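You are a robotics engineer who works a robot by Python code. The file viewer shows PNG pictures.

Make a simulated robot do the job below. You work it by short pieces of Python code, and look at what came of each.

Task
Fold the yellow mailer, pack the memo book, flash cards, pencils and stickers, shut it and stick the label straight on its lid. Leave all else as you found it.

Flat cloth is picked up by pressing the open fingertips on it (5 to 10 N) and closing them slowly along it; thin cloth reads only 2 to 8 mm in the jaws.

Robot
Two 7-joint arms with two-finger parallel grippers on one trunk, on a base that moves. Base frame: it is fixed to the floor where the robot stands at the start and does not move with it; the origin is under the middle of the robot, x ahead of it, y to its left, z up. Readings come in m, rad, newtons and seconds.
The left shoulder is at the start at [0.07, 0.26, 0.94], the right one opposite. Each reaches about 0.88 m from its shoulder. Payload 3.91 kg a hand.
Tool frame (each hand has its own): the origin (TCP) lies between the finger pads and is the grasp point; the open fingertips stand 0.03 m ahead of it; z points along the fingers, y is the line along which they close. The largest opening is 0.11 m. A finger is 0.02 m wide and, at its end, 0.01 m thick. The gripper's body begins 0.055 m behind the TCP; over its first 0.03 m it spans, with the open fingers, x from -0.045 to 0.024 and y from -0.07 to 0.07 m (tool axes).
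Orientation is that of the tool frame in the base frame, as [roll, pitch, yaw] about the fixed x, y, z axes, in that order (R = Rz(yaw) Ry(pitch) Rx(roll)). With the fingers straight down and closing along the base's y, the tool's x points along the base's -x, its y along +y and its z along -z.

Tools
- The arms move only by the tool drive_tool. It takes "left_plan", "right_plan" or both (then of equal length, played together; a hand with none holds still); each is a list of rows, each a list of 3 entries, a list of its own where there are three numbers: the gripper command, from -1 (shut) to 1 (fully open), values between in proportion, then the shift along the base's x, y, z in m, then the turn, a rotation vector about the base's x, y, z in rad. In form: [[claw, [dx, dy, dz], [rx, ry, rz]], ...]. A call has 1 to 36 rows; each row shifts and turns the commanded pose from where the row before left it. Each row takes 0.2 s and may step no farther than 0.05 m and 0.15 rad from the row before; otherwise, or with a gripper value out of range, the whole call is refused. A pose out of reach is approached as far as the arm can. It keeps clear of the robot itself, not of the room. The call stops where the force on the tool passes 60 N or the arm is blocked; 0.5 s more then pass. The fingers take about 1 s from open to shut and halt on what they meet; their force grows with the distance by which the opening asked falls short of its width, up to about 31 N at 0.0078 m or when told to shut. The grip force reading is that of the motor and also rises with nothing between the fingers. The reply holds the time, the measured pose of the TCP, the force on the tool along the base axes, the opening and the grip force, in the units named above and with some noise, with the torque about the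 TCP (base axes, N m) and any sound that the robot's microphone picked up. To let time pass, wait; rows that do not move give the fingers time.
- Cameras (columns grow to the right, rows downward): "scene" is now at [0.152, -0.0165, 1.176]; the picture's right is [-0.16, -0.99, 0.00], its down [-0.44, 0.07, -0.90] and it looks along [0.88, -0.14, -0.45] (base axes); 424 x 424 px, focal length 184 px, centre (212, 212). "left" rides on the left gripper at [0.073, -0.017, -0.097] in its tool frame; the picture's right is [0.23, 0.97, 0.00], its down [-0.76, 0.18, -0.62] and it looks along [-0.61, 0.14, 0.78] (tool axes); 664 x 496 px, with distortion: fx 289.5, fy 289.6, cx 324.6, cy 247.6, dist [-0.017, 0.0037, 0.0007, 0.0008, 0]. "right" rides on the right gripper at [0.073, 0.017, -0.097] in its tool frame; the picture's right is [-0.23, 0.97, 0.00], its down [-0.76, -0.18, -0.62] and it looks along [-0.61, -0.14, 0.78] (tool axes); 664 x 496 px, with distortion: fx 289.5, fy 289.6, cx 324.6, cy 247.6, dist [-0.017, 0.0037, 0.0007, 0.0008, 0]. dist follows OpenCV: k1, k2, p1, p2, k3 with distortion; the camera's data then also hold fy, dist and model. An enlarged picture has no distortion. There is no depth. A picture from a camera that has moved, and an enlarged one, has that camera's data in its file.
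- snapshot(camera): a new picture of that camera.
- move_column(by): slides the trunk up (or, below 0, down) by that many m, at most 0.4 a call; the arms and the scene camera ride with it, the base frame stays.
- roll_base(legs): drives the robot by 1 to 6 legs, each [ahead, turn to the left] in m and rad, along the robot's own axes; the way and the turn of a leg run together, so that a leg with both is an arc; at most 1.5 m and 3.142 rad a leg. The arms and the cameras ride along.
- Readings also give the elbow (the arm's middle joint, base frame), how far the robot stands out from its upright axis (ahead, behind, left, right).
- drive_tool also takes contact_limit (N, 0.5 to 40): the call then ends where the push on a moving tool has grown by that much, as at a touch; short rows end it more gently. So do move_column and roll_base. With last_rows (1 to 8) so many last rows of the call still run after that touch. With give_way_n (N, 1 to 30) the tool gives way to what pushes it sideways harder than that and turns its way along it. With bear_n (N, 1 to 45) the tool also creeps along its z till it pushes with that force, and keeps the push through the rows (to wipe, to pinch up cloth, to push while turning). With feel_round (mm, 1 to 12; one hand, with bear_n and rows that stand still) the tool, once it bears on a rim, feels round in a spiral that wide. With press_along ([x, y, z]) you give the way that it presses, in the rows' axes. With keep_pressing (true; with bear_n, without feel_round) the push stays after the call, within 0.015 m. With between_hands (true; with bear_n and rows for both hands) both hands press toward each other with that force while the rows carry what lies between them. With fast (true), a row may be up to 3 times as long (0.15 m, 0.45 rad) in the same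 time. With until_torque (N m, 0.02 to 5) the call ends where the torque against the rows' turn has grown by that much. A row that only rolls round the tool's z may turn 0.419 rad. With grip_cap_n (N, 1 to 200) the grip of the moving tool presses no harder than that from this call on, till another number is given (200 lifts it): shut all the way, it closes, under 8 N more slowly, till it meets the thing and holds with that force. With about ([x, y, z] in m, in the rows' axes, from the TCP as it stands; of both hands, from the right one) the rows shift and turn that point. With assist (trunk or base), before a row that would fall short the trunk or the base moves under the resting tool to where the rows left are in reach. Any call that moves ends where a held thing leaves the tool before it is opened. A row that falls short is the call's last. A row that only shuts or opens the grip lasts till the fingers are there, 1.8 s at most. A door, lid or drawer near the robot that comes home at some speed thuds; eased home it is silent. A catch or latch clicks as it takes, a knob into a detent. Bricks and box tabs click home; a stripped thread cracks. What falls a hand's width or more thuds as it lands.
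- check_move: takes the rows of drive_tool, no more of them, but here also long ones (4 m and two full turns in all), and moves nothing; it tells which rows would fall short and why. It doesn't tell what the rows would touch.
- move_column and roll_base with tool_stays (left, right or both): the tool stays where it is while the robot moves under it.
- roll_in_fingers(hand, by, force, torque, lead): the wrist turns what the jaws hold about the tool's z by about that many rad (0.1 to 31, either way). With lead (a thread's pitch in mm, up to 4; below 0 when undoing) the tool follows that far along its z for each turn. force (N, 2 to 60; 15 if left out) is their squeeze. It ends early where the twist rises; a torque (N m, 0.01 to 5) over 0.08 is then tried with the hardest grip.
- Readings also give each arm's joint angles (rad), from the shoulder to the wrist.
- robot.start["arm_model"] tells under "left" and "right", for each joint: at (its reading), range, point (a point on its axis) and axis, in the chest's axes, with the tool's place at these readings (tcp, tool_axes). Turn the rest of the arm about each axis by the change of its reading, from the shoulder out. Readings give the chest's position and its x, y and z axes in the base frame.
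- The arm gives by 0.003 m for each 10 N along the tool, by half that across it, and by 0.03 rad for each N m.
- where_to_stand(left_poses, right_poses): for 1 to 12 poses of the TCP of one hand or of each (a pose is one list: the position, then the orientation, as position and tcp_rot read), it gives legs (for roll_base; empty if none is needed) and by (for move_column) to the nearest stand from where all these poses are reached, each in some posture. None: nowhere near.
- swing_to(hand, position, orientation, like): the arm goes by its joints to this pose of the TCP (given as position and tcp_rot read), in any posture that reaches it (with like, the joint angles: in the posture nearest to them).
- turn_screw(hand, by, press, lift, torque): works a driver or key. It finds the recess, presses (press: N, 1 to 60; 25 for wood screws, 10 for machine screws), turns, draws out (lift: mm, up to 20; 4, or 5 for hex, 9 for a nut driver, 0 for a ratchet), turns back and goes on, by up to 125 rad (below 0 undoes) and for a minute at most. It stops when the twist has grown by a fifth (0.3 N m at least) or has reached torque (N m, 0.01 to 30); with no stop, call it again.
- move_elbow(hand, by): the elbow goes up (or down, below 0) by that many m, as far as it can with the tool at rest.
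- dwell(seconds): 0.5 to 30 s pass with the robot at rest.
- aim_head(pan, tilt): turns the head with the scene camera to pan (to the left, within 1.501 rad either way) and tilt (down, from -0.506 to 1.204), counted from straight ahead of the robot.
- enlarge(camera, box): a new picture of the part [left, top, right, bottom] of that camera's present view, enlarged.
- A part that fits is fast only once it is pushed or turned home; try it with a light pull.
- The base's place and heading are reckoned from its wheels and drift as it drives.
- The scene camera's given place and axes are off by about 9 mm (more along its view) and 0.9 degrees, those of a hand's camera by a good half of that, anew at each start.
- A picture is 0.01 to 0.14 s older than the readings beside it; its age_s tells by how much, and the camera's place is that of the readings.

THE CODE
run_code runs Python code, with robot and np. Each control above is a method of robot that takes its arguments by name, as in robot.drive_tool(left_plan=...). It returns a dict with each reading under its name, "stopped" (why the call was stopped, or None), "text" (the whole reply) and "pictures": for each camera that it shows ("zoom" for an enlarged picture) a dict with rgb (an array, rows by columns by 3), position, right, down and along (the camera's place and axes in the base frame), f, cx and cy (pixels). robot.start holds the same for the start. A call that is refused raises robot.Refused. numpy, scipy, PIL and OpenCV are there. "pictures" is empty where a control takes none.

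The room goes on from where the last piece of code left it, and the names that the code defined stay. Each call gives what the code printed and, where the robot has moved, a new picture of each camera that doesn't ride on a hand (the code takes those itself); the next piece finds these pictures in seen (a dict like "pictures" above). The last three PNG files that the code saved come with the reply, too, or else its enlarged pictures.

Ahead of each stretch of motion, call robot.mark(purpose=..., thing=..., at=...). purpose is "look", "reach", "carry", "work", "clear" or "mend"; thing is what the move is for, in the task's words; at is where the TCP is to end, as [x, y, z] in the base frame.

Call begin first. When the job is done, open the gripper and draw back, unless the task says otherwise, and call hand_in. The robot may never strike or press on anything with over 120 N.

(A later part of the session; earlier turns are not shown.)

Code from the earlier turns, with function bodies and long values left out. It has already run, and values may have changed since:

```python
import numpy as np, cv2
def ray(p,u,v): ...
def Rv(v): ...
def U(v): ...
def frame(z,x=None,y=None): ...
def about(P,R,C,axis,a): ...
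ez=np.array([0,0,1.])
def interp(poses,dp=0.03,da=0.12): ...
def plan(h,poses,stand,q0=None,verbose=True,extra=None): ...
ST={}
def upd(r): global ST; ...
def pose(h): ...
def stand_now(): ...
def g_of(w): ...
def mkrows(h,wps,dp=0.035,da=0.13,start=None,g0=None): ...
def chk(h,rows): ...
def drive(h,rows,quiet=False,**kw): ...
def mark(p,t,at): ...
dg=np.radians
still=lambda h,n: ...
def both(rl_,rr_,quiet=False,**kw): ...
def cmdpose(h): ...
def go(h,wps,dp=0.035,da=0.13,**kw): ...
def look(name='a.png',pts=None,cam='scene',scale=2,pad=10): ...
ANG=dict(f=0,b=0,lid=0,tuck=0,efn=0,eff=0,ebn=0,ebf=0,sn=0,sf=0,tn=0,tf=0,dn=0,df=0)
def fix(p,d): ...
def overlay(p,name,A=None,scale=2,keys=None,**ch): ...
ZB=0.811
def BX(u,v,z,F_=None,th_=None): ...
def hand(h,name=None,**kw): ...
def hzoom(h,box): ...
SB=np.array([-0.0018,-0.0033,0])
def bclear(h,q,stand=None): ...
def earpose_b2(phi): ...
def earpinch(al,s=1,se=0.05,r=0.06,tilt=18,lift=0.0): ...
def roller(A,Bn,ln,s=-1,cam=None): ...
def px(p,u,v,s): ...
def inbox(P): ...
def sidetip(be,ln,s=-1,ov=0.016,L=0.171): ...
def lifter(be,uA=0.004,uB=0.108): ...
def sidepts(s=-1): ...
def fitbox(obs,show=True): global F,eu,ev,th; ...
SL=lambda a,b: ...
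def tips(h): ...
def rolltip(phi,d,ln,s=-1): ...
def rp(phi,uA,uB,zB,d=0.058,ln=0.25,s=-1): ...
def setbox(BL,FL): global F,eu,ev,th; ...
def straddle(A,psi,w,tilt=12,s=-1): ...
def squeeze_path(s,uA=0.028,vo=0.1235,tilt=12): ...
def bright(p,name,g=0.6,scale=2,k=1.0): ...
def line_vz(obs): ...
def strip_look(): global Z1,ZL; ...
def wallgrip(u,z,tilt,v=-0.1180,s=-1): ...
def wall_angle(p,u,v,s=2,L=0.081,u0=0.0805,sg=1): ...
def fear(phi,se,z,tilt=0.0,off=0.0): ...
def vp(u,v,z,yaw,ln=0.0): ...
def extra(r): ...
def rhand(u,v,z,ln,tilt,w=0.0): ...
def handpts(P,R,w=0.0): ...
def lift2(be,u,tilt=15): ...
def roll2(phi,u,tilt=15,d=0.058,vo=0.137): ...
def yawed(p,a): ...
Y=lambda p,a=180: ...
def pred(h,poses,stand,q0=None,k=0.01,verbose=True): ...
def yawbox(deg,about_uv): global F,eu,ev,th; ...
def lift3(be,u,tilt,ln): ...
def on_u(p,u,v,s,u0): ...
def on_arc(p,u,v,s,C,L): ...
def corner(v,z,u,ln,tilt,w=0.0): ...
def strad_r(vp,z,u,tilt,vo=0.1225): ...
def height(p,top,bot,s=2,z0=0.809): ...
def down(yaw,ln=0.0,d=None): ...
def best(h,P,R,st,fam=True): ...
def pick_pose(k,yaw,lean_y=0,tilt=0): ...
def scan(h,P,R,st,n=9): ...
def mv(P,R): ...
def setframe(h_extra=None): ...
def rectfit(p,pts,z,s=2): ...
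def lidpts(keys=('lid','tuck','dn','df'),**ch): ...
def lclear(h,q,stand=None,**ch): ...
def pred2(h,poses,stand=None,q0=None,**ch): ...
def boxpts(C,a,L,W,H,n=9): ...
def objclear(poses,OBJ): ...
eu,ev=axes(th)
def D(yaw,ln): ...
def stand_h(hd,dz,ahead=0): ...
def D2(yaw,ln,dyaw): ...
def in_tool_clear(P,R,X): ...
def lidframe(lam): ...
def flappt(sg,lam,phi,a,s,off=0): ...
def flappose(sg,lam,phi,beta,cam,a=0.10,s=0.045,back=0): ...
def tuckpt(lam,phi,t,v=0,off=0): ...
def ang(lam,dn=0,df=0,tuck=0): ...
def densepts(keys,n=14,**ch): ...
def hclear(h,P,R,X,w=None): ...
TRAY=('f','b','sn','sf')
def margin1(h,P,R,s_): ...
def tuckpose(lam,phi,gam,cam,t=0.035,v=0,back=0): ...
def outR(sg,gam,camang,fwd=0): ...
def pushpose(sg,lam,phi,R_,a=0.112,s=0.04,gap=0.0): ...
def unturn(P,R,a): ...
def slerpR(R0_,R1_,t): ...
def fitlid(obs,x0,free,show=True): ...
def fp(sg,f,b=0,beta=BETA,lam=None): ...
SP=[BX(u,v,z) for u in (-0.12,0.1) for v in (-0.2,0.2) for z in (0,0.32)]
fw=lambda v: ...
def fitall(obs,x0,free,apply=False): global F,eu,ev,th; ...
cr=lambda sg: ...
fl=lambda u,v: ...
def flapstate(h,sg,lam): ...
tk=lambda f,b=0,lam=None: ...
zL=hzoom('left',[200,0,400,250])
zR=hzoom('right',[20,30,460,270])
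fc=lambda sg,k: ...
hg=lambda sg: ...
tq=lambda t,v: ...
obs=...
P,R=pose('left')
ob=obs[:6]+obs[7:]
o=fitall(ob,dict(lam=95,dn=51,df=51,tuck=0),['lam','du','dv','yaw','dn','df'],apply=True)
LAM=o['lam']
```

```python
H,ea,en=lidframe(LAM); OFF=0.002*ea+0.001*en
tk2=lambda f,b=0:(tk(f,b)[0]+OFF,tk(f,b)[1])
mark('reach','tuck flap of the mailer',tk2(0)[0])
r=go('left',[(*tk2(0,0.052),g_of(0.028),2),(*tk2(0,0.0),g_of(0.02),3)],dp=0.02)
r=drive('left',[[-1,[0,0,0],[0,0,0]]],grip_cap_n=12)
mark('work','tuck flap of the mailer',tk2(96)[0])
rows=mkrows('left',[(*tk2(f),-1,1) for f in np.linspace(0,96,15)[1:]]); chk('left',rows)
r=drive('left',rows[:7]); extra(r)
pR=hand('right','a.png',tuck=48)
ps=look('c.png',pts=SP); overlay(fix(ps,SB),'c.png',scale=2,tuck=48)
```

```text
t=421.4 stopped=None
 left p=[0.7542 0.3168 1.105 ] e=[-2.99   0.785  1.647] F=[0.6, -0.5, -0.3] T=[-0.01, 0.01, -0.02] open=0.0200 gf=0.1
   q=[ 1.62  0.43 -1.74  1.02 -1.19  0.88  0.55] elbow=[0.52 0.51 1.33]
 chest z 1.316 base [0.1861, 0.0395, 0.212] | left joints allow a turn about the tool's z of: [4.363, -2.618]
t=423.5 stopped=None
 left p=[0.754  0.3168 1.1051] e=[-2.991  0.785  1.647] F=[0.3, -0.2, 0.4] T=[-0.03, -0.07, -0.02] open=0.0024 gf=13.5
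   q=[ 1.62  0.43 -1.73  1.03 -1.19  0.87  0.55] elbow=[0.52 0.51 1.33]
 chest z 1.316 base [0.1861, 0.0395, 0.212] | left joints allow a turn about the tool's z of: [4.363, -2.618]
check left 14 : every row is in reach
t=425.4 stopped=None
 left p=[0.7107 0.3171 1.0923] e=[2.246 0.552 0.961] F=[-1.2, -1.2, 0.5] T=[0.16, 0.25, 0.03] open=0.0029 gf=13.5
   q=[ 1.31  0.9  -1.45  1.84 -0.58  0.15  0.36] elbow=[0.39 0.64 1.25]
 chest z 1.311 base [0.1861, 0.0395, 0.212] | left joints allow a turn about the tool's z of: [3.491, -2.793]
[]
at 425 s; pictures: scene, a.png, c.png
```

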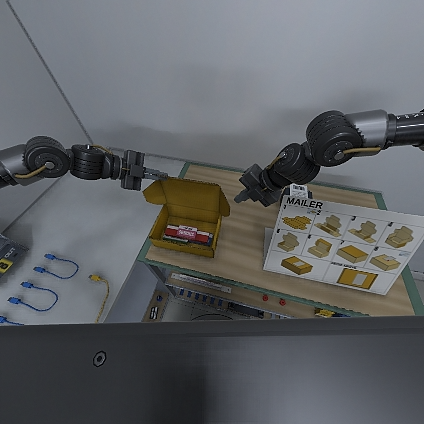

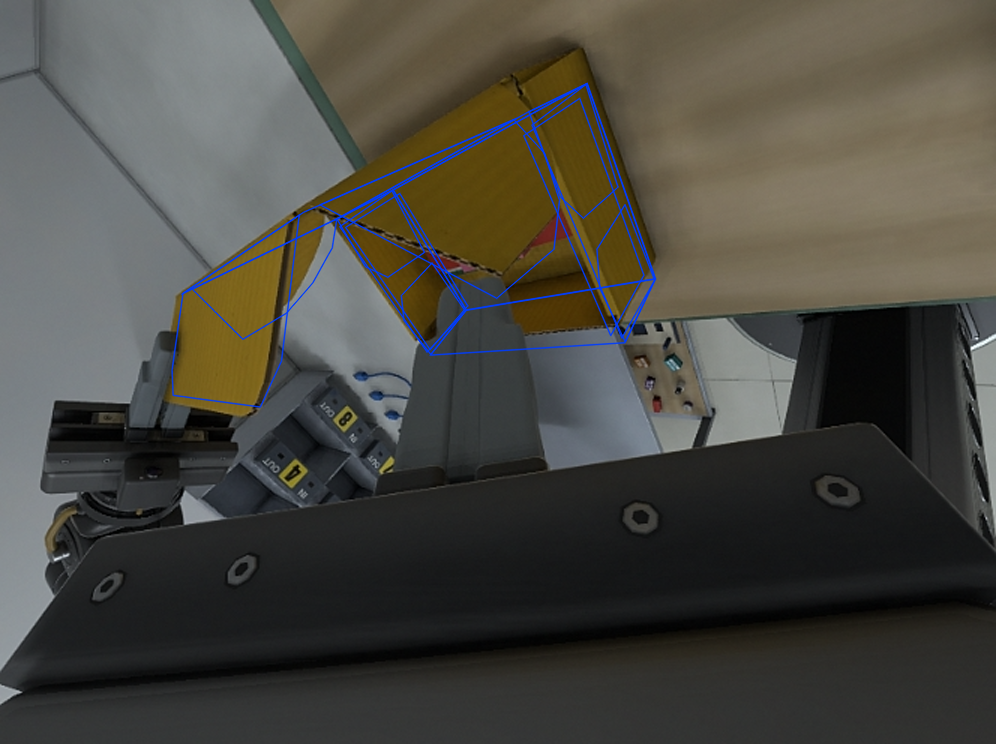

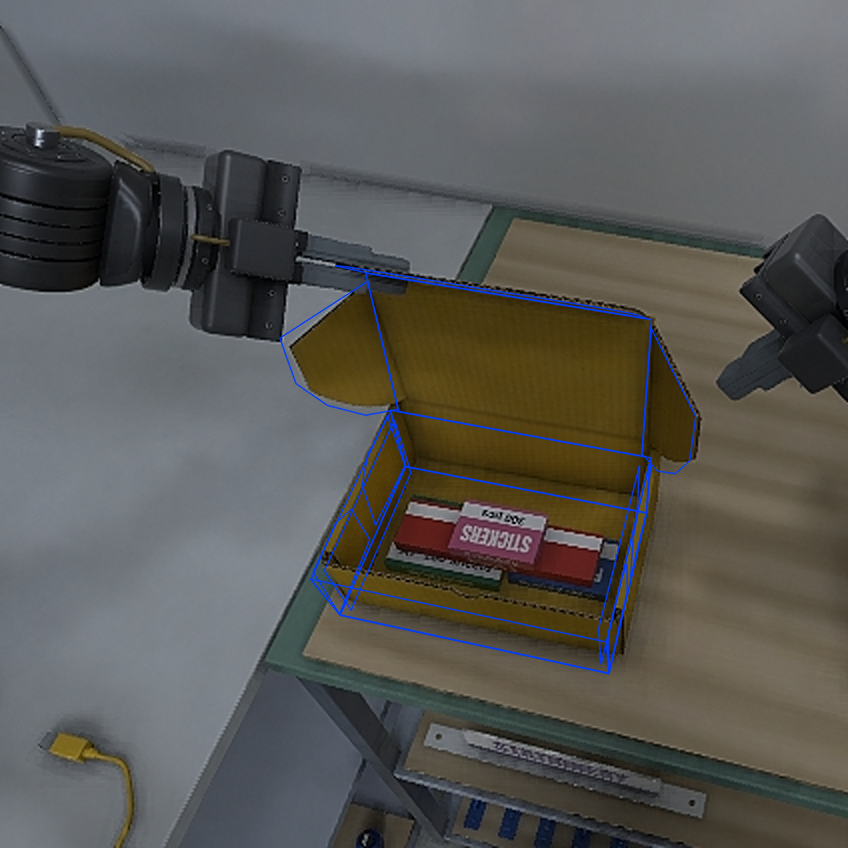

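```python
zR=hzoom('right',[90,10,460,290]); bright(zR,'b.png',g=0.7,scale=1.8); bright(ps,'c.png',g=0.7,scale=2)
pL=hand('left'); bright(pL,'a.png',g=0.7,scale=1.5)
```

```text
at 425 s; pictures: b.png, c.png, a.png
```

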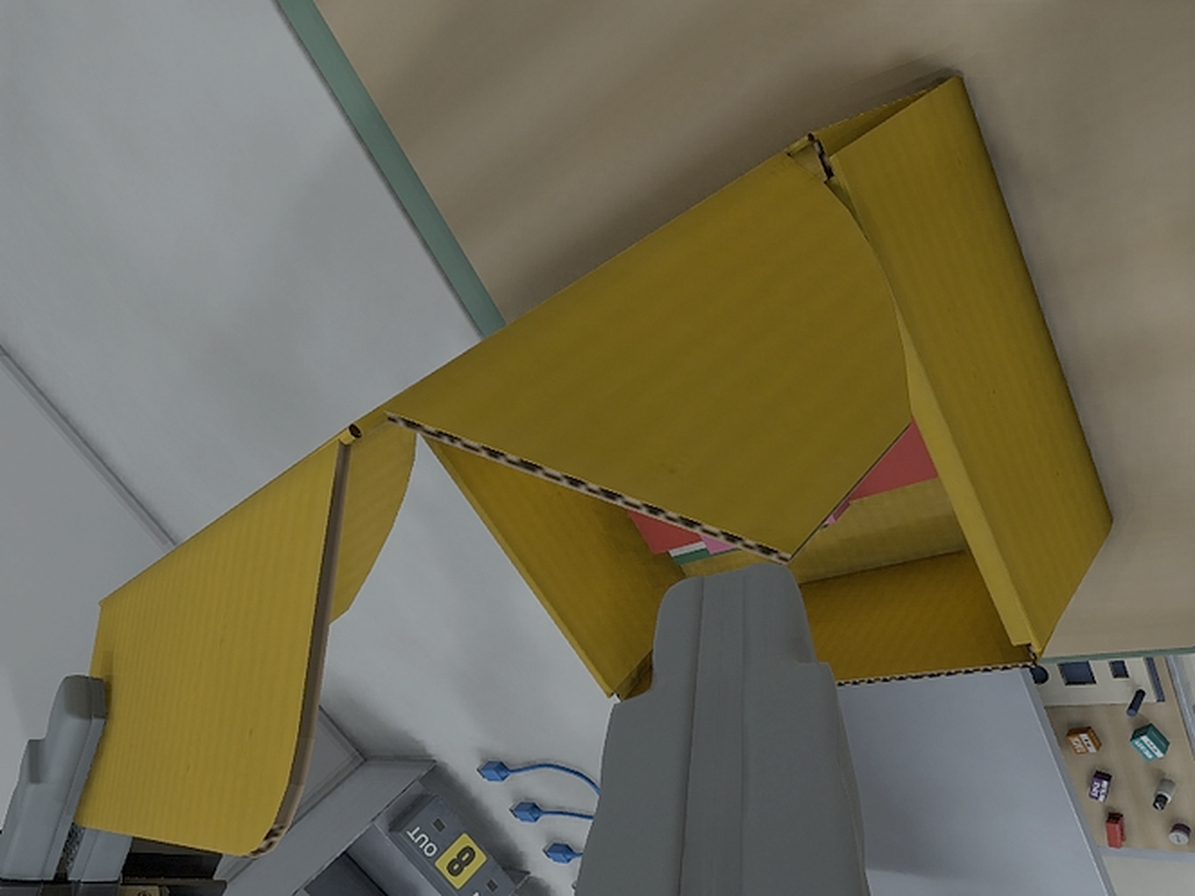

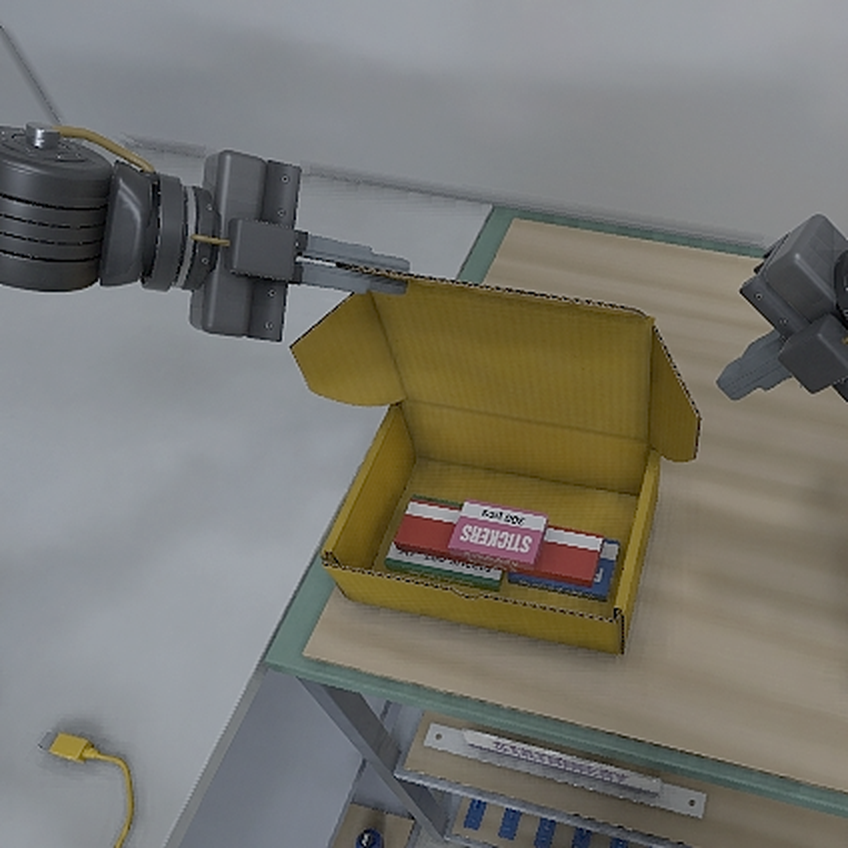

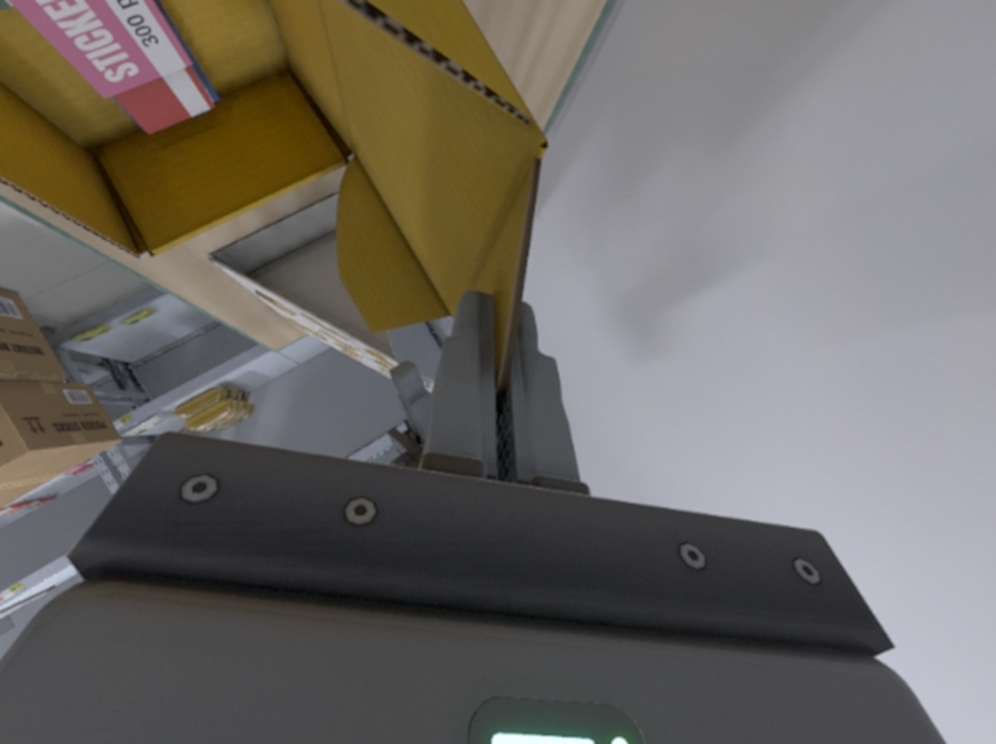

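```python
ob=[(px(zR,387,416,1.8),cr(1)),(px(zR,790,560,1.8),fc(1,'df')),(px(zR,1033,664,1.8),fw(0.119)),(px(zR,958,77,1.8),lambda q:BX(-0.082,0.122,0)),(px(zR,1113,522,1.8),lambda q:BX(0.081,0.122,0)),
    (px(zR,355,430,1.8),tq(0.0,0.108)),(px(zR,102,603,1.8),tq(0.0,-0.108)),(px(zR,812,137,1.8),lambda q:flappt(1,q['lam'],0,0.0,0.006)[0]),
    (px(pL,140,254,1.5),fw(0.119)),(px(pL,354,154,1.5),hg(1)),(px(pL,372,331,1.5),fc(1,'df')),(px(pL,529,123,1.5),cr(-1)),(px(pL,544,146,1.5),tq(0.0,-0.108))]
o=fitall(ob,dict(lam=90,dn=49,df=52,tuck=42),['lam','du','dv','yaw','df'],apply=True)
LAM=o['lam']; P,R=pose('left'); H,ea,en=lidframe(LAM)
y=R[:,1]*np.sign(R[:,1]@ez); PHI=np.degrees(np.arctan2(y@ea,-y@en)); print('tuck angle',PHI)
ANG.update(ang(LAM,dn=49,df=52,tuck=PHI))
C=H+0.154*ea; print('crease in tool frame',np.round((C-0.07*ev-P)@R,4), np.round(inbox(C),4))
f=np.array(ST['left_ft_force']); T=np.array(ST['left_ft_torque']); print('crease moment',(T+np.cross(P-C,f))@ev, 'force u,v,z',f@eu,f@ev,f[2])
overlay(zR,'b.png',scale=1.8); overlay(pL,'a.png',scale=1.5)
```

```text
{'lam': 89.6083, 'du': -0.0173, 'dv': 0.0001, 'yaw': -0.0666, 'df': 51.9901} resid mm [ 3.  -1.3  0.2  2.6 -0.9 -0.4 -1.4  0.6 -2.2  4.2  1.5  1.   4.3 -2.2 -1.1  4.6  6.   2.5  5.8  1.4  3.8  5.1  1.5 -2.8  0.6  0.1]
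tuck angle 41.26361020184827
crease in tool frame [ 0.0297 -0.0009  0.0563] [-0.085  -0.      0.2352]
crease moment -0.2216009047020688 force u,v,z 1.1598912362189344 1.2388108492189238 0.5
at 425 s; pictures: b.png, a.png
```

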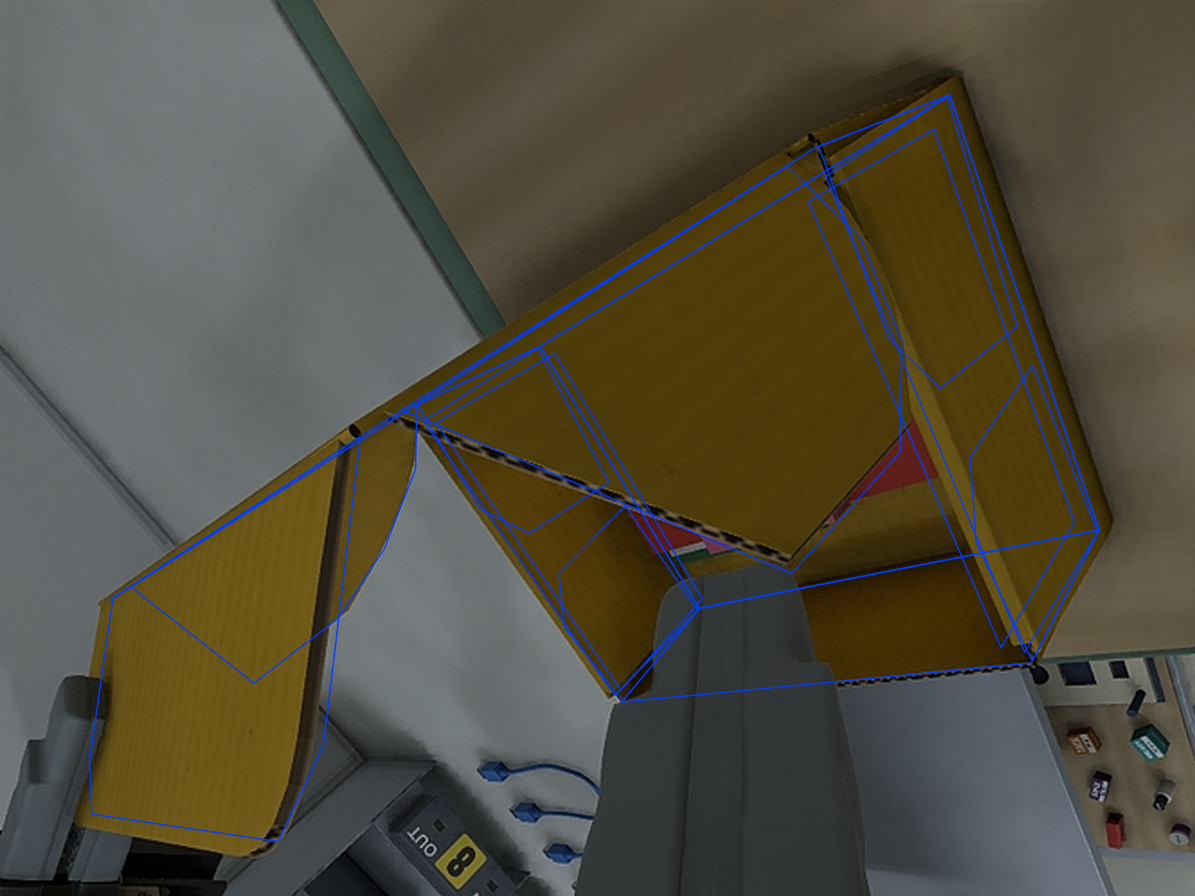

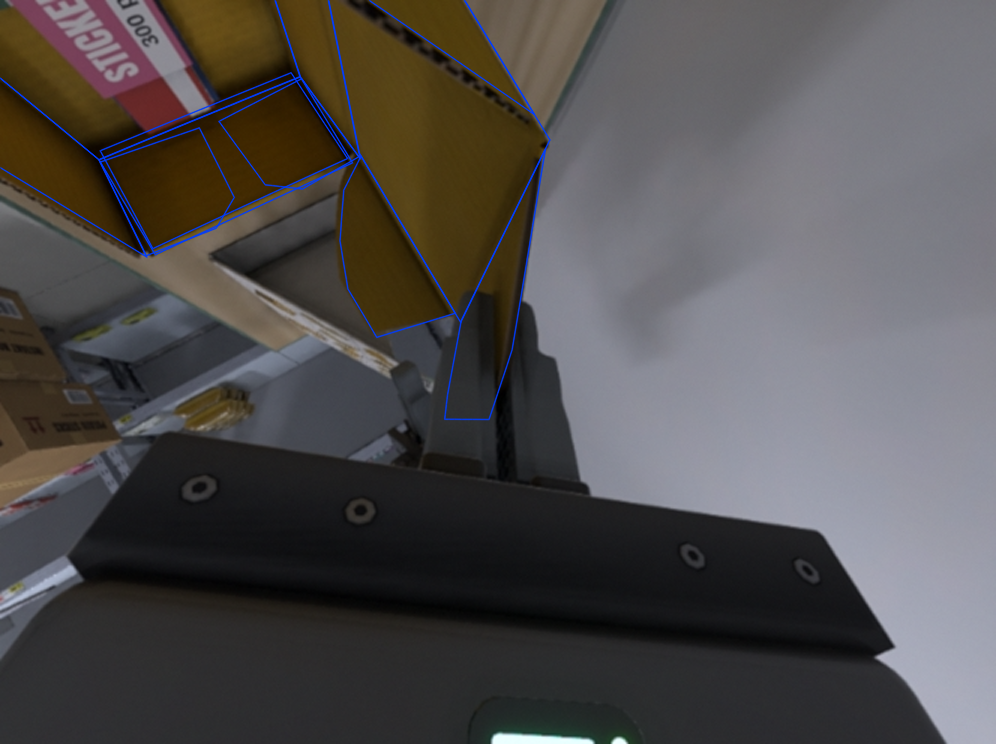

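```python
P,R=pose('left'); C=H+0.156*ea; ax=np.cross(ea,en)
ws=[(*about(P,R,C,ax,dg(a)),-1,1) for a in np.linspace(0,54,9)[1:]]
print(hclear('left',ws[-1][0],ws[-1][1],densepts(('lid','dn','df')+TRAY),w=0.003))
rows=mkrows('left',ws); chk('left',rows)
mark('work','tuck flap of the mailer',ws[-1][0])
r=drive('left',rows); extra(r)
r=robot.dwell(seconds=0.5); upd(r)
P,R=pose('left'); f=np.array(ST['left_ft_force']); T=np.array(ST['left_ft_torque']); print('crease moment',(T+np.cross(P-C,f))@ev, 'force u,v,z',f@eu,f@ev,f[2])
zR=hzoom('right',[90,0,460,280]); overlay(zR,'b.png',scale=1.8,tuck=95); pL=hand('left','a.png',tuck=95)
ps=look('c.png',pts=SP); overlay(fix(ps,SB),'c.png',scale=2,tuck=95)
```

```text
[0.025 0.054 0.038 0.031]
check left 8 : every row is in reach
t=427.4 stopped=None
 left p=[0.692 0.318 1.041] e=[ 1.498 -0.075  0.761] F=[-1.2, -0.6, 3.4] T=[-0.08, 0.01, -0.15] open=0.0024 gf=13.7
   q=[ 0.78  0.91 -1.43  1.77  0.32  0.31 -0.63] elbow=[0.32 0.62 1.13]
 chest z 1.314 base [0.1861, 0.0395, 0.212] | left joints allow a turn about the tool's z of: [2.443, -3.84]
[]
crease moment -0.2113631316143529 force u,v,z 0.7522345169193682 -1.5761165031669087 3.9
at 428 s; pictures: scene, b.png, a.png, c.png
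```

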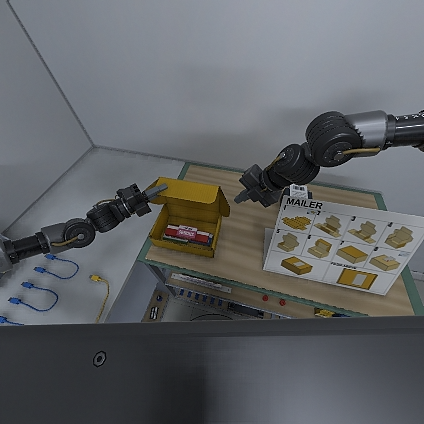

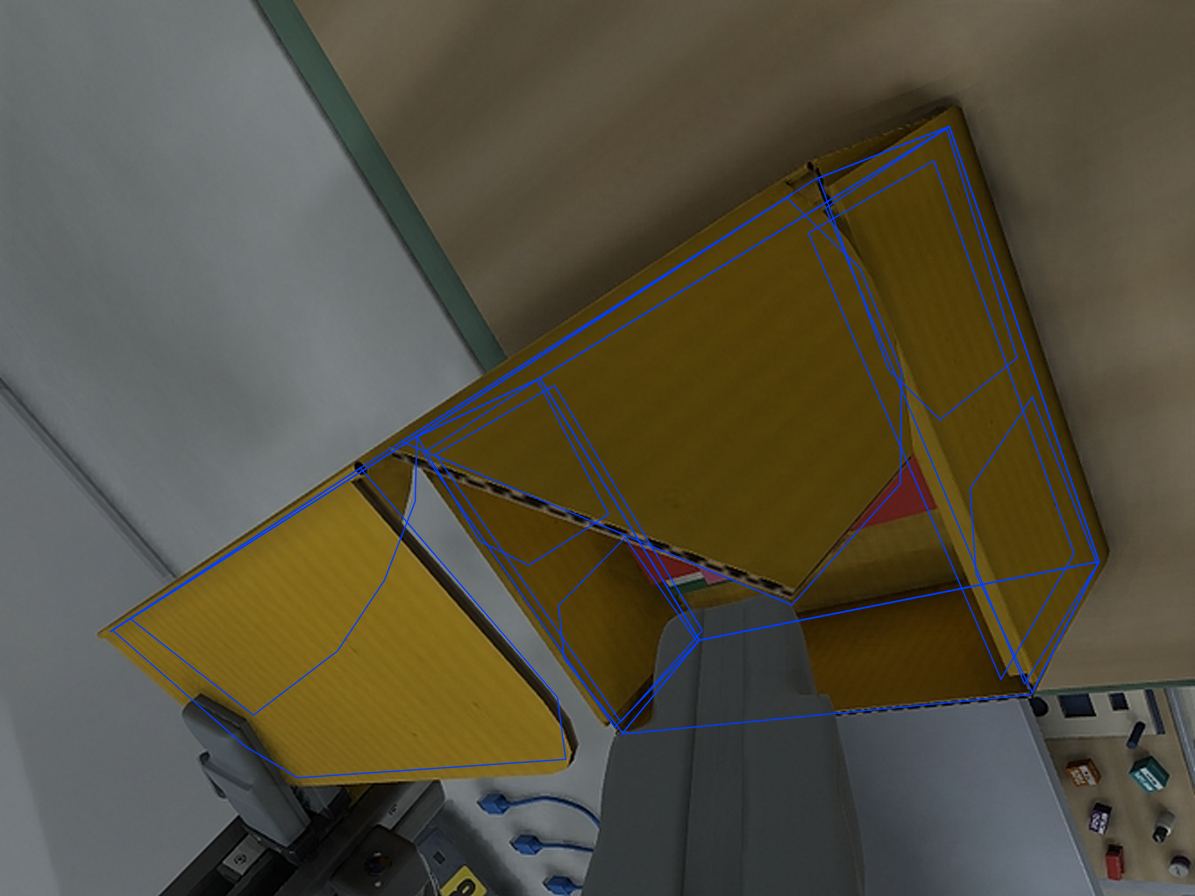

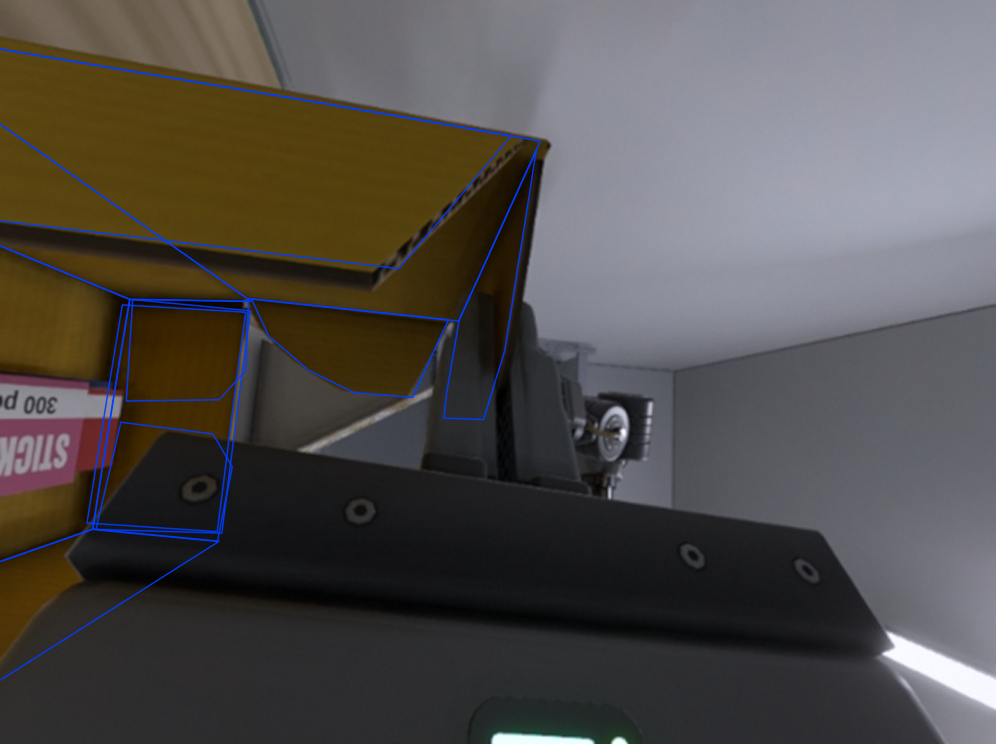

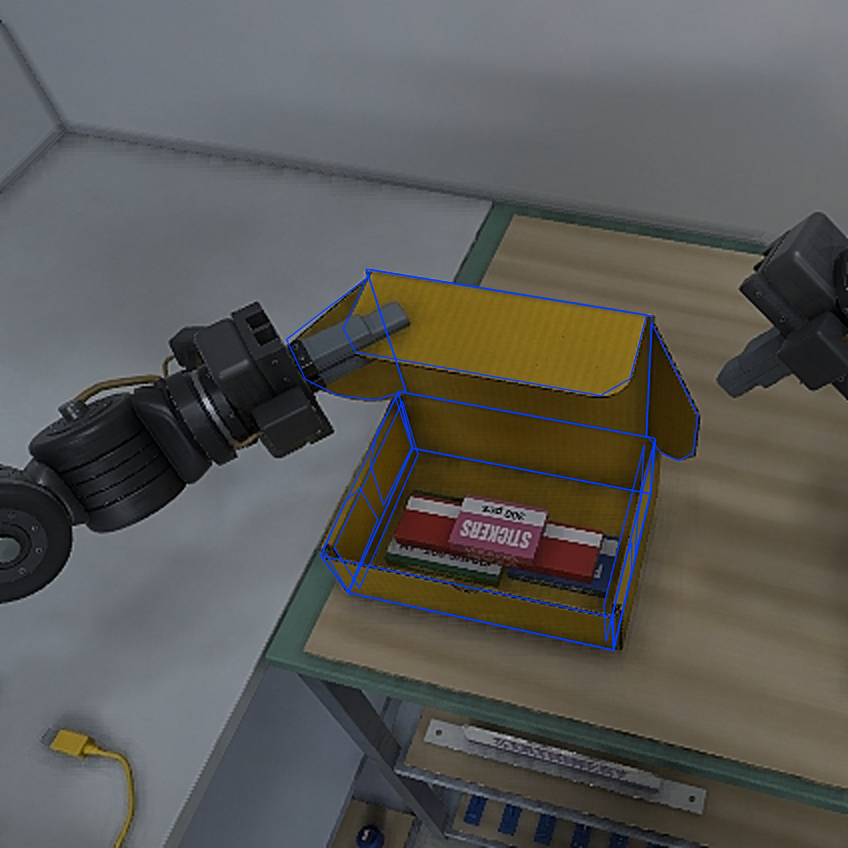

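```python
LL=0.156
def cornerR(sg,cam,gam=30,psi=22,pit=2):
    """jaws about along u, the rear finger further inward by psi; leaning outward by gam; cam=+1 camera outward"""
    y=np.cos(dg(psi))*eu+sg*np.sin(dg(psi))*ev; x=cam*(sg*np.cos(dg(psi))*ev-np.sin(dg(psi))*eu); R_=frame(-ez,x=x)
    R_=Rv(U(np.cross(-ez,-sg*ev))*dg(gam))@R_
    return Rv(U(np.cross(-ez,-eu))*dg(pit))@R_
def fingerpts(R_,w,front):
    k=np.sign(R_[:,1]@eu)*(1 if front else -1)
    L=[[x,k*(w/2+y),z] for x in (-0.009,0.009) for y,zs in ((0,(0.029,0.015,0,-0.02)),(0.009,(0.029,0.015)),(0.014,(0.012,-0.02))) for z in zs]
    return np.array(L)@R_.T
def cornerpose(sg,R_,w,lam,phi,aA,gapA=0.0,gapB=0.0,info=False):
    C,ea_,es,no=flappt(sg,lam,phi,0,0); H_,_,en_=lidframe(lam)
    A=fingerpts(R_,w,True); B=fingerpts(R_,w,False)
    a=A[(A@no).argmin()]; Bt=B[:14:1] if False else B
    tipB=B[[0,4,8,12]]; b=tipB[(tipB@en_).argmax()]
    M=np.array([no,en_,ea_]); rhs=np.array([(C-a)@no+0.0015+gapA,(H_-b)@en_-0.0015-gapB,(H_-a)@ea_+aA])
    P_=np.linalg.solve(M,rhs)
    if info:
        pa,pb=P_+a,P_+b; PB=P_+B; inl=(np.abs((PB-H_)@ev)<0.113)&((PB-H_)@ea_<LL)
        print('lam %.0f phi %.0f  A: a %.3f s %.3f lowest z %.3f | B: a %.3f v %.3f deepest %.4f'%(lam,phi,(pa-H_)@ea_,(pa-C)@es,(P_+A)[:,2].min()-ZB,(pb-H_)@ea_,(pb-H_)@ev,((PB-H_)@en_)[inl].max() if inl.any() else -1))
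    return P_,R_
W3=0.058
RC={'right':cornerR(1,-1),'left':cornerR(-1,1)}
SCH=[(95,0.112),(85,0.108),(75,0.104),(65,0.101),(55,0.099),(45,0.098),(36,0.098)]
for h,sg in (('right',1),('left',-1)):
    print(h,np.round(RC[h][:,2],2))
    ps_=[cornerpose(sg,RC[h],W3,l,97,a,info=True) for l,a in SCH]
    print(np.array([hclear(h,*p_,densepts(('lid','tuck','dn','df')+TRAY,**ang(l,dn=97,df=97,tuck=48))) for p_,(l,a) in zip(ps_,SCH)]).T)
    m,qs=plan(h,ps_,stand_now(),verbose=False); print(m,np.round(qs[0],2),np.round(qs[-1],2),[bclear(h,q)[0] for q in qs])
```

```text
right [ 0.05  0.5  -0.87]
lam 95 phi 97  A: a 0.112 s 0.051 lowest z 0.187 | B: a 0.129 v 0.087 deepest 0.0016
lam 85 phi 97  A: a 0.108 s 0.053 lowest z 0.174 | B: a 0.116 v 0.087 deepest -0.0015
lam 75 phi 97  A: a 0.104 s 0.054 lowest z 0.158 | B: a 0.102 v 0.087 deepest -0.0015
lam 65 phi 97  A: a 0.101 s 0.052 lowest z 0.141 | B: a 0.090 v 0.087 deepest -0.0015
lam 55 phi 97  A: a 0.099 s 0.050 lowest z 0.124 | B: a 0.079 v 0.088 deepest -0.0015
lam 45 phi 97  A: a 0.098 s 0.045 lowest z 0.109 | B: a 0.059 v 0.103 deepest -0.0015
lam 36 phi 97  A: a 0.098 s 0.038 lowest z 0.098 | B: a 0.052 v 0.104 deepest -0.0015
[[0.021 0.022 0.023 0.023 0.022 0.027 0.034]
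 [0.054 0.052 0.055 0.056 0.055 0.061 0.072]
 [0.044 0.044 0.05  0.057 0.062 0.066 0.077]]
Traceback (most recent call last):
  File "code205", line 30, in <module>
    m,qs=plan(h,ps_,stand_now(),verbose=False); print(m,np.round(qs[0],2),np.round(qs[-1],2),[bclear(h,q)[0] for q in qs])
         ~~~~^^^^^^^^^^^^^^^^^^^^^^^^^^^^^^^^^
  File "code21", line 59, in plan
    Q,pts=sols(h,P,R,stand)
          ~~~~^^^^^^^^^^^^^
  File "code21", line 26, in sols
    F=_res(v,G6,G7)[0]; A=[];B=[]
      ~~~~^^^^^^^^^
  File "code21", line 19, in _res
    q4=np.arccos(np.clip(cs,-1,1))+OFF
       ~~~~~~~~~~~~~~~~~~~~~~~~~~~^~~~
ValueError: operands could not be broadcast together with shapes (81,121) (3,)
at 428 s; pictures: none, as the robot has not moved
```

```python
import linecache
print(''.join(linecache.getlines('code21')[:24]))
import dis
def gl(f,seen=None):
    c=f.__code__; s=set()
    def rec(c):
        for i in dis.get_instructions(c):
            if i.opname=='LOAD_GLOBAL': s.add(i.argval)
        for k in c.co_consts:
            if hasattr(k,'co_code'): rec(k)
    rec(c); return s
import types
used=set()
for n,f in list(globals().items()):
    if isinstance(f,types.FunctionType) and f.__code__.co_filename.startswith('code'): used|={u for u in gl(f) if u in globals() and not callable(globals()[u])}
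print(sorted(used))
```

```text
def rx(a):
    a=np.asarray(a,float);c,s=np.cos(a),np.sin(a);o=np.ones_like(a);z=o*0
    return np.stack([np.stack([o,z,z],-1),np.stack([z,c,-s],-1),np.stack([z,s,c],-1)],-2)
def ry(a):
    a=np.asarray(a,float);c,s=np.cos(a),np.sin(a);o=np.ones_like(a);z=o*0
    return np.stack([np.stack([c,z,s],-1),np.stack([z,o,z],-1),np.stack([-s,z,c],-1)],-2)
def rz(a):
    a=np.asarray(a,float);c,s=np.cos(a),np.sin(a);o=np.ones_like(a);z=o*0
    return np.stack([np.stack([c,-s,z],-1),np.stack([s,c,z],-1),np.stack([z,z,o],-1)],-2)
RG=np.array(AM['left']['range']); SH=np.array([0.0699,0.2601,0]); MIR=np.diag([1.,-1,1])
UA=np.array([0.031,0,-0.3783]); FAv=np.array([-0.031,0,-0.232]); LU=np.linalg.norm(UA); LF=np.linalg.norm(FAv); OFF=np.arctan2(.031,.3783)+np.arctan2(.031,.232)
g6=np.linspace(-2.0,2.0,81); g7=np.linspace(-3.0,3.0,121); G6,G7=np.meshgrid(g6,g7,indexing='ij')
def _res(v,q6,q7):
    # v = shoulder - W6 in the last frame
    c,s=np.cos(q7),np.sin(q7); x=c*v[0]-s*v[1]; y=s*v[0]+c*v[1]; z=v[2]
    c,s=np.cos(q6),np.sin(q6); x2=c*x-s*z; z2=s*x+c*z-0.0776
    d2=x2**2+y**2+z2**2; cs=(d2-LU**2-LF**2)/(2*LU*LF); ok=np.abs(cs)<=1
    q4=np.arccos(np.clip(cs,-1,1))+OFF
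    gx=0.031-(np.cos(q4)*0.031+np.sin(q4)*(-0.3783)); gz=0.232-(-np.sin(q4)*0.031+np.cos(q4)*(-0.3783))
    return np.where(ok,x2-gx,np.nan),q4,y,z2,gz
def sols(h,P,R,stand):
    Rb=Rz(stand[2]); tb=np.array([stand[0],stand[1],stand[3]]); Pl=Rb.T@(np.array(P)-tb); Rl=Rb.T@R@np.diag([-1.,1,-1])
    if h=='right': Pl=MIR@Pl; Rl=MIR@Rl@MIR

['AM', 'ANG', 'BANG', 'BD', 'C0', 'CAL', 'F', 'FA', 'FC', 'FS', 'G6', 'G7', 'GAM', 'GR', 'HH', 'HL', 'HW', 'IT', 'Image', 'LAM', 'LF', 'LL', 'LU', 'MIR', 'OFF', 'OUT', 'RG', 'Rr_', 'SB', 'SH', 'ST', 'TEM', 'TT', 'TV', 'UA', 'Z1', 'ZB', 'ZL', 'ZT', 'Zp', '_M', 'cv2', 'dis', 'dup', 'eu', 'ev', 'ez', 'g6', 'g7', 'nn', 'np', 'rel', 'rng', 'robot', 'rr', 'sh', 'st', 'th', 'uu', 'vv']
at 428 s; pictures: none, as the robot has not moved
```

```python
OFF=np.arctan2(.031,.3783)+np.arctan2(.031,.232)
W3=0.058
RC={'right':cornerR(1,-1,28,24,5),'left':cornerR(-1,1,28,24,5)}
SCH=[(93,0.112),(85,0.109),(75,0.106),(65,0.104),(55,0.103),(45,0.103),(36,0.103)]
for h,sg in (('right',1),('left',-1)):
    print(h,np.round(RC[h][:,2],2))
    ps_=[cornerpose(sg,RC[h],W3,l,97,a,info=True) for l,a in SCH]
    print(np.array([hclear(h,*p_,densepts(('lid','tuck','dn','df')+TRAY,**ang(l,dn=97,df=97,tuck=48))) for p_,(l,a) in zip(ps_,SCH)]).T)
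    print('fingers to tuck',[hclear(h,*p_,densepts(('tuck',),**ang(l,tuck=48)),w=W3)[3] for p_,(l,a) in zip(ps_,SCH)])
    m,qs=plan(h,ps_,stand_now(),verbose=False); print(m,np.round(qs[0],2),np.round(qs[-1],2),[bclear(h,q)[0] for q in qs])
```

```text
right [ 0.09  0.47 -0.88]
lam 93 phi 97  A: a 0.112 s 0.050 lowest z 0.186 | B: a 0.130 v 0.086 deepest 0.0021
lam 85 phi 97  A: a 0.109 s 0.052 lowest z 0.176 | B: a 0.120 v 0.085 deepest -0.0015
lam 75 phi 97  A: a 0.106 s 0.053 lowest z 0.160 | B: a 0.108 v 0.085 deepest -0.0015
lam 65 phi 97  A: a 0.104 s 0.052 lowest z 0.144 | B: a 0.096 v 0.085 deepest -0.0015
lam 55 phi 97  A: a 0.103 s 0.050 lowest z 0.127 | B: a 0.086 v 0.086 deepest -0.0015
lam 45 phi 97  A: a 0.103 s 0.046 lowest z 0.112 | B: a 0.077 v 0.086 deepest -0.0015
lam 36 phi 97  A: a 0.103 s 0.041 lowest z 0.099 | B: a 0.060 v 0.101 deepest -0.0015
[[0.019 0.019 0.021 0.022 0.022 0.024 0.03 ]
 [0.052 0.05  0.052 0.056 0.055 0.059 0.067]
 [0.043 0.042 0.047 0.056 0.063 0.066 0.074]]
fingers to tuck [np.float64(0.002), np.float64(0.003), np.float64(0.009), np.float64(0.021), np.float64(0.032), np.float64(0.031), np.float64(0.031)]
0.6092058774010816 [ 1.63  0.4  -1.82  1.78 -0.85 -0.1  -1.98] [ 1.45  0.37 -1.88  1.88 -0.76 -0.35 -1.99] [0.107, 0.099, 0.089, 0.081, 0.074, 0.069, 0.065]
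left [ 0.06 -0.47 -0.88]
lam 93 phi 97  A: a 0.112 s 0.050 lowest z 0.186 | B: a 0.130 v -0.086 deepest 0.0021
lam 85 phi 97  A: a 0.109 s 0.052 lowest z 0.176 | B: a 0.120 v -0.085 deepest -0.0015
lam 75 phi 97  A: a 0.106 s 0.053 lowest z 0.160 | B: a 0.108 v -0.085 deepest -0.0015
lam 65 phi 97  A: a 0.104 s 0.052 lowest z 0.144 | B: a 0.096 v -0.085 deepest -0.0015
lam 55 phi 97  A: a 0.103 s 0.050 lowest z 0.127 | B: a 0.086 v -0.086 deepest -0.0015
lam 45 phi 97  A: a 0.103 s 0.046 lowest z 0.112 | B: a 0.077 v -0.086 deepest -0.0015
lam 36 phi 97  A: a 0.103 s 0.041 lowest z 0.099 | B: a 0.060 v -0.101 deepest -0.0015
[[0.016 0.013 0.011 0.013 0.02  0.024 0.029]
 [0.052 0.05  0.052 0.056 0.055 0.059 0.067]
 [0.108 0.108 0.105 0.104 0.105 0.109 0.113]]
fingers to tuck [np.float64(0.002), np.float64(0.003), np.float64(0.009), np.float64(0.021), np.float64(0.032), np.float64(0.031), np.float64(0.031)]
0.5610631148713127 [ 1.68  0.54 -1.95  1.4  -0.88  0.48  0.3 ] [ 1.54  0.65 -2.    1.59 -0.74  0.29  0.3 ] [0.433, 0.43, 0.428, 0.427, 0.427, 0.428, 0.429]
at 428 s; pictures: none, as the robot has not moved
```

```python
LAMg=94
g3=g_of(W3)
preC={h:(cornerpose(sg,RC[h],W3,LAMg+4,97,0.112)[0]+sg*0.075*ev+0.01*ez,RC[h]) for h,sg in (('right',1),('left',-1))}
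PL,RL=pose('left'); PR,RR=pose('right')
wl=[(PL-0.055*RL[:,2],RL),(PL-0.075*RL[:,2]-0.045*ev+0.01*ez,slerpR(RL,RC['left'],0.3)),(preC['left'][0]+0.035*eu-0.035*ev+0.015*ez,slerpR(RL,RC['left'],0.75)),preC['left']]
wr=[((PR+preC['right'][0])/2+0.012*ev+0.012*ez,slerpR(RR,RC['right'],0.6)),preC['right']]
A0=ang(LAMg,dn=49,df=52,tuck=47)
pred2('left',wl,**A0); pred2('right',wr,**A0)
X=densepts(('lid','tuck','dn','df')+TRAY,**A0)
path,_=interp(wl,dp=0.01,da=0.05); print('left',np.min([hclear('left',*p_,X,w=0.05) for p_ in path],0))
path,_=interp([(PR,RR)]+wr,dp=0.01,da=0.05); print('right',np.min([hclear('right',*p_,X,w=0.058) for p_ in path],0))
rl=mkrows('left',[(None,None,g_of(0.022),1),(*wl[0],g_of(0.022),3),(*wl[1],g_of(0.04)),(*wl[2],g3),(*wl[3],g3)],dp=0.035,da=0.14,start=cmdpose('left'))
rr=mkrows('right',[(*wr[0],g_of(0.03),8),(*wr[1],g3,6)],dp=0.035,da=0.14)
t=both(rl,rr,check=True)
```

```text
1 [ 0.73  1.02 -1.43  1.81  0.36  0.39 -0.62] elbow [0.28 0.64 1.15] board (0.474, 22) lid (0.073, 19)
2 [ 0.97  1.21 -1.45  1.9  -0.08  0.28 -0.36] elbow [0.26 0.67 1.22] board (0.536, 22) lid (0.122, 20)
3 [ 1.46  0.91 -1.53  1.48 -0.94  0.39 -0.1 ] elbow [0.39 0.64 1.29] board (0.553, 21) lid (0.125, 20)
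4 [ 1.59  0.56 -1.72  1.09 -1.22  0.52 -0.08] elbow [0.49 0.55 1.32] board (0.51, 22) lid (0.089, 22)
least: board (0.43, 22) lid (0.033, 19) err 0.000
1 [ 1.8   0.64 -1.97  2.02 -0.72 -0.04 -1.06] elbow [ 0.66 -0.33  1.37] board (0.058, 22) lid (0.112, 19)
2 [ 1.79  0.55 -2.04  1.9  -0.69 -0.02 -2.01] elbow [ 0.67 -0.3   1.37] board (0.052, 19) lid (0.083, 23)
least: board (0.032, 21) lid (0.083, 23) err 0.000
left [0.066 0.109 0.094 0.025]
right [0.092 0.121 0.086 0.023]
check both 17 every row is in reach
at 428 s; pictures: scene
```

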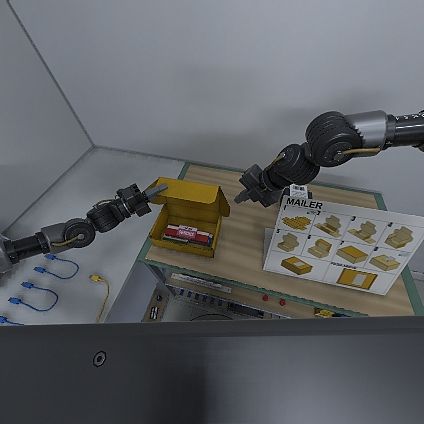

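```python
PL,RL=cmdpose('left'); H,ea,en=lidframe(LAM); C=H+LL*ea; ax=np.cross(ea,en)
back=[about(PL,RL,C,ax,dg(-a)) for a in (8,16,24,32,40,46)]
P1,R1=back[-1]
wl=[(P1-0.06*R1[:,2],R1),(P1-0.07*R1[:,2]-0.05*ev-0.005*ez,slerpR(R1,RC['left'],0.4)),(preC['left'][0]+0.02*eu-0.025*ev+0.025*ez,slerpR(R1,RC['left'],0.85)),preC['left']]
pred2('left',back[-1:]+wl,**A0)
path,_=interp(wl,dp=0.01,da=0.05); print('left',np.min([hclear('left',*p_,X,w=0.05) for p_ in path],0))
rl1=mkrows('left',[(a,b,-1,1) for a,b in back[:4]]+[(*back[4],g_of(0.012),1),(*back[5],g_of(0.024),1)],start=(PL,RL))
rl2=mkrows('left',[(None,None,g_of(0.026),1),(*wl[0],g_of(0.026),3),(*wl[1],g_of(0.04)),(*wl[2],g3),(*wl[3],g3)],dp=0.035,da=0.14,start=(P1,R1),g0=g_of(0.024))
rl=rl1+rl2; rr_=still('right',max(0,len(rl)-len(rr)))+rr
t=both(rl,rr_,check=True)
if 'every row is in reach' in t:
    mark('reach','dust flaps and lid of the mailer',preC['left'][0])
    r=both(rl,rr_,grip_cap_n=200); extra(r)
    pR=hand('right','a.png',**A0); pL=hand('left','b.png',**A0)
    ps=look('c.png',pts=SP); overlay(fix(ps,SB),'c.png',scale=2,**A0)
```

```text
1 [ 1.22  0.94 -1.43  1.89 -0.45  0.09  0.21] elbow [0.37 0.64 1.23] board (0.432, 22) lid (0.047, 20)
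2 [ 1.25  1.08 -1.4   1.96 -0.48  0.17  0.23] elbow [0.32 0.66 1.25] board (0.483, 22) lid (0.106, 20)
3 [ 1.45  1.05 -1.46  1.79 -0.84  0.36  0.2 ] elbow [0.34 0.66 1.29] board (0.534, 22) lid (0.141, 21)
4 [ 1.61  0.72 -1.68  1.26 -1.15  0.52 -0.04] elbow [0.45 0.59 1.32] board (0.542, 22) lid (0.127, 22)
5 [ 1.61  0.57 -1.77  1.11 -1.18  0.54 -0.05] elbow [0.49 0.55 1.32] board (0.51, 22) lid (0.089, 22)
least: board (0.43, 22) lid (0.033, 19) err 0.000
left [0.079 0.121 0.122 0.025]
check both 22 every row is in reach
t=433.6 stopped=None
 left p=[0.7537 0.4208 1.0504] e=[2.842 0.403 1.038] F=[0.4, -0.9, -0.8] T=[0.01, -0.02, -0.02] open=0.0576 gf=0.0
   q=[ 1.6   0.57 -1.73  1.1  -1.2   0.52 -0.07] elbow=[0.49 0.55 1.32]
 right p=[0.7365 0.0355 1.0505] e=[ 2.847 -0.398  2.036] F=[0.4, 0.2, 0.9] T=[-0.02, -0.02, 0.02] open=0.0579 gf=0.1
   q=[ 1.84  0.52 -2.14  1.91 -0.61 -0.01 -1.98] elbow=[ 0.67 -0.29  1.39]
 chest z 1.314 base [0.1861, 0.0395, 0.212] | left joints allow a turn about the tool's z of: [3.491, -3.142] | right joints allow a turn about the tool's z of: [5.061, -1.047]
[]
at 434 s; pictures: scene, a.png, b.png, c.png
```

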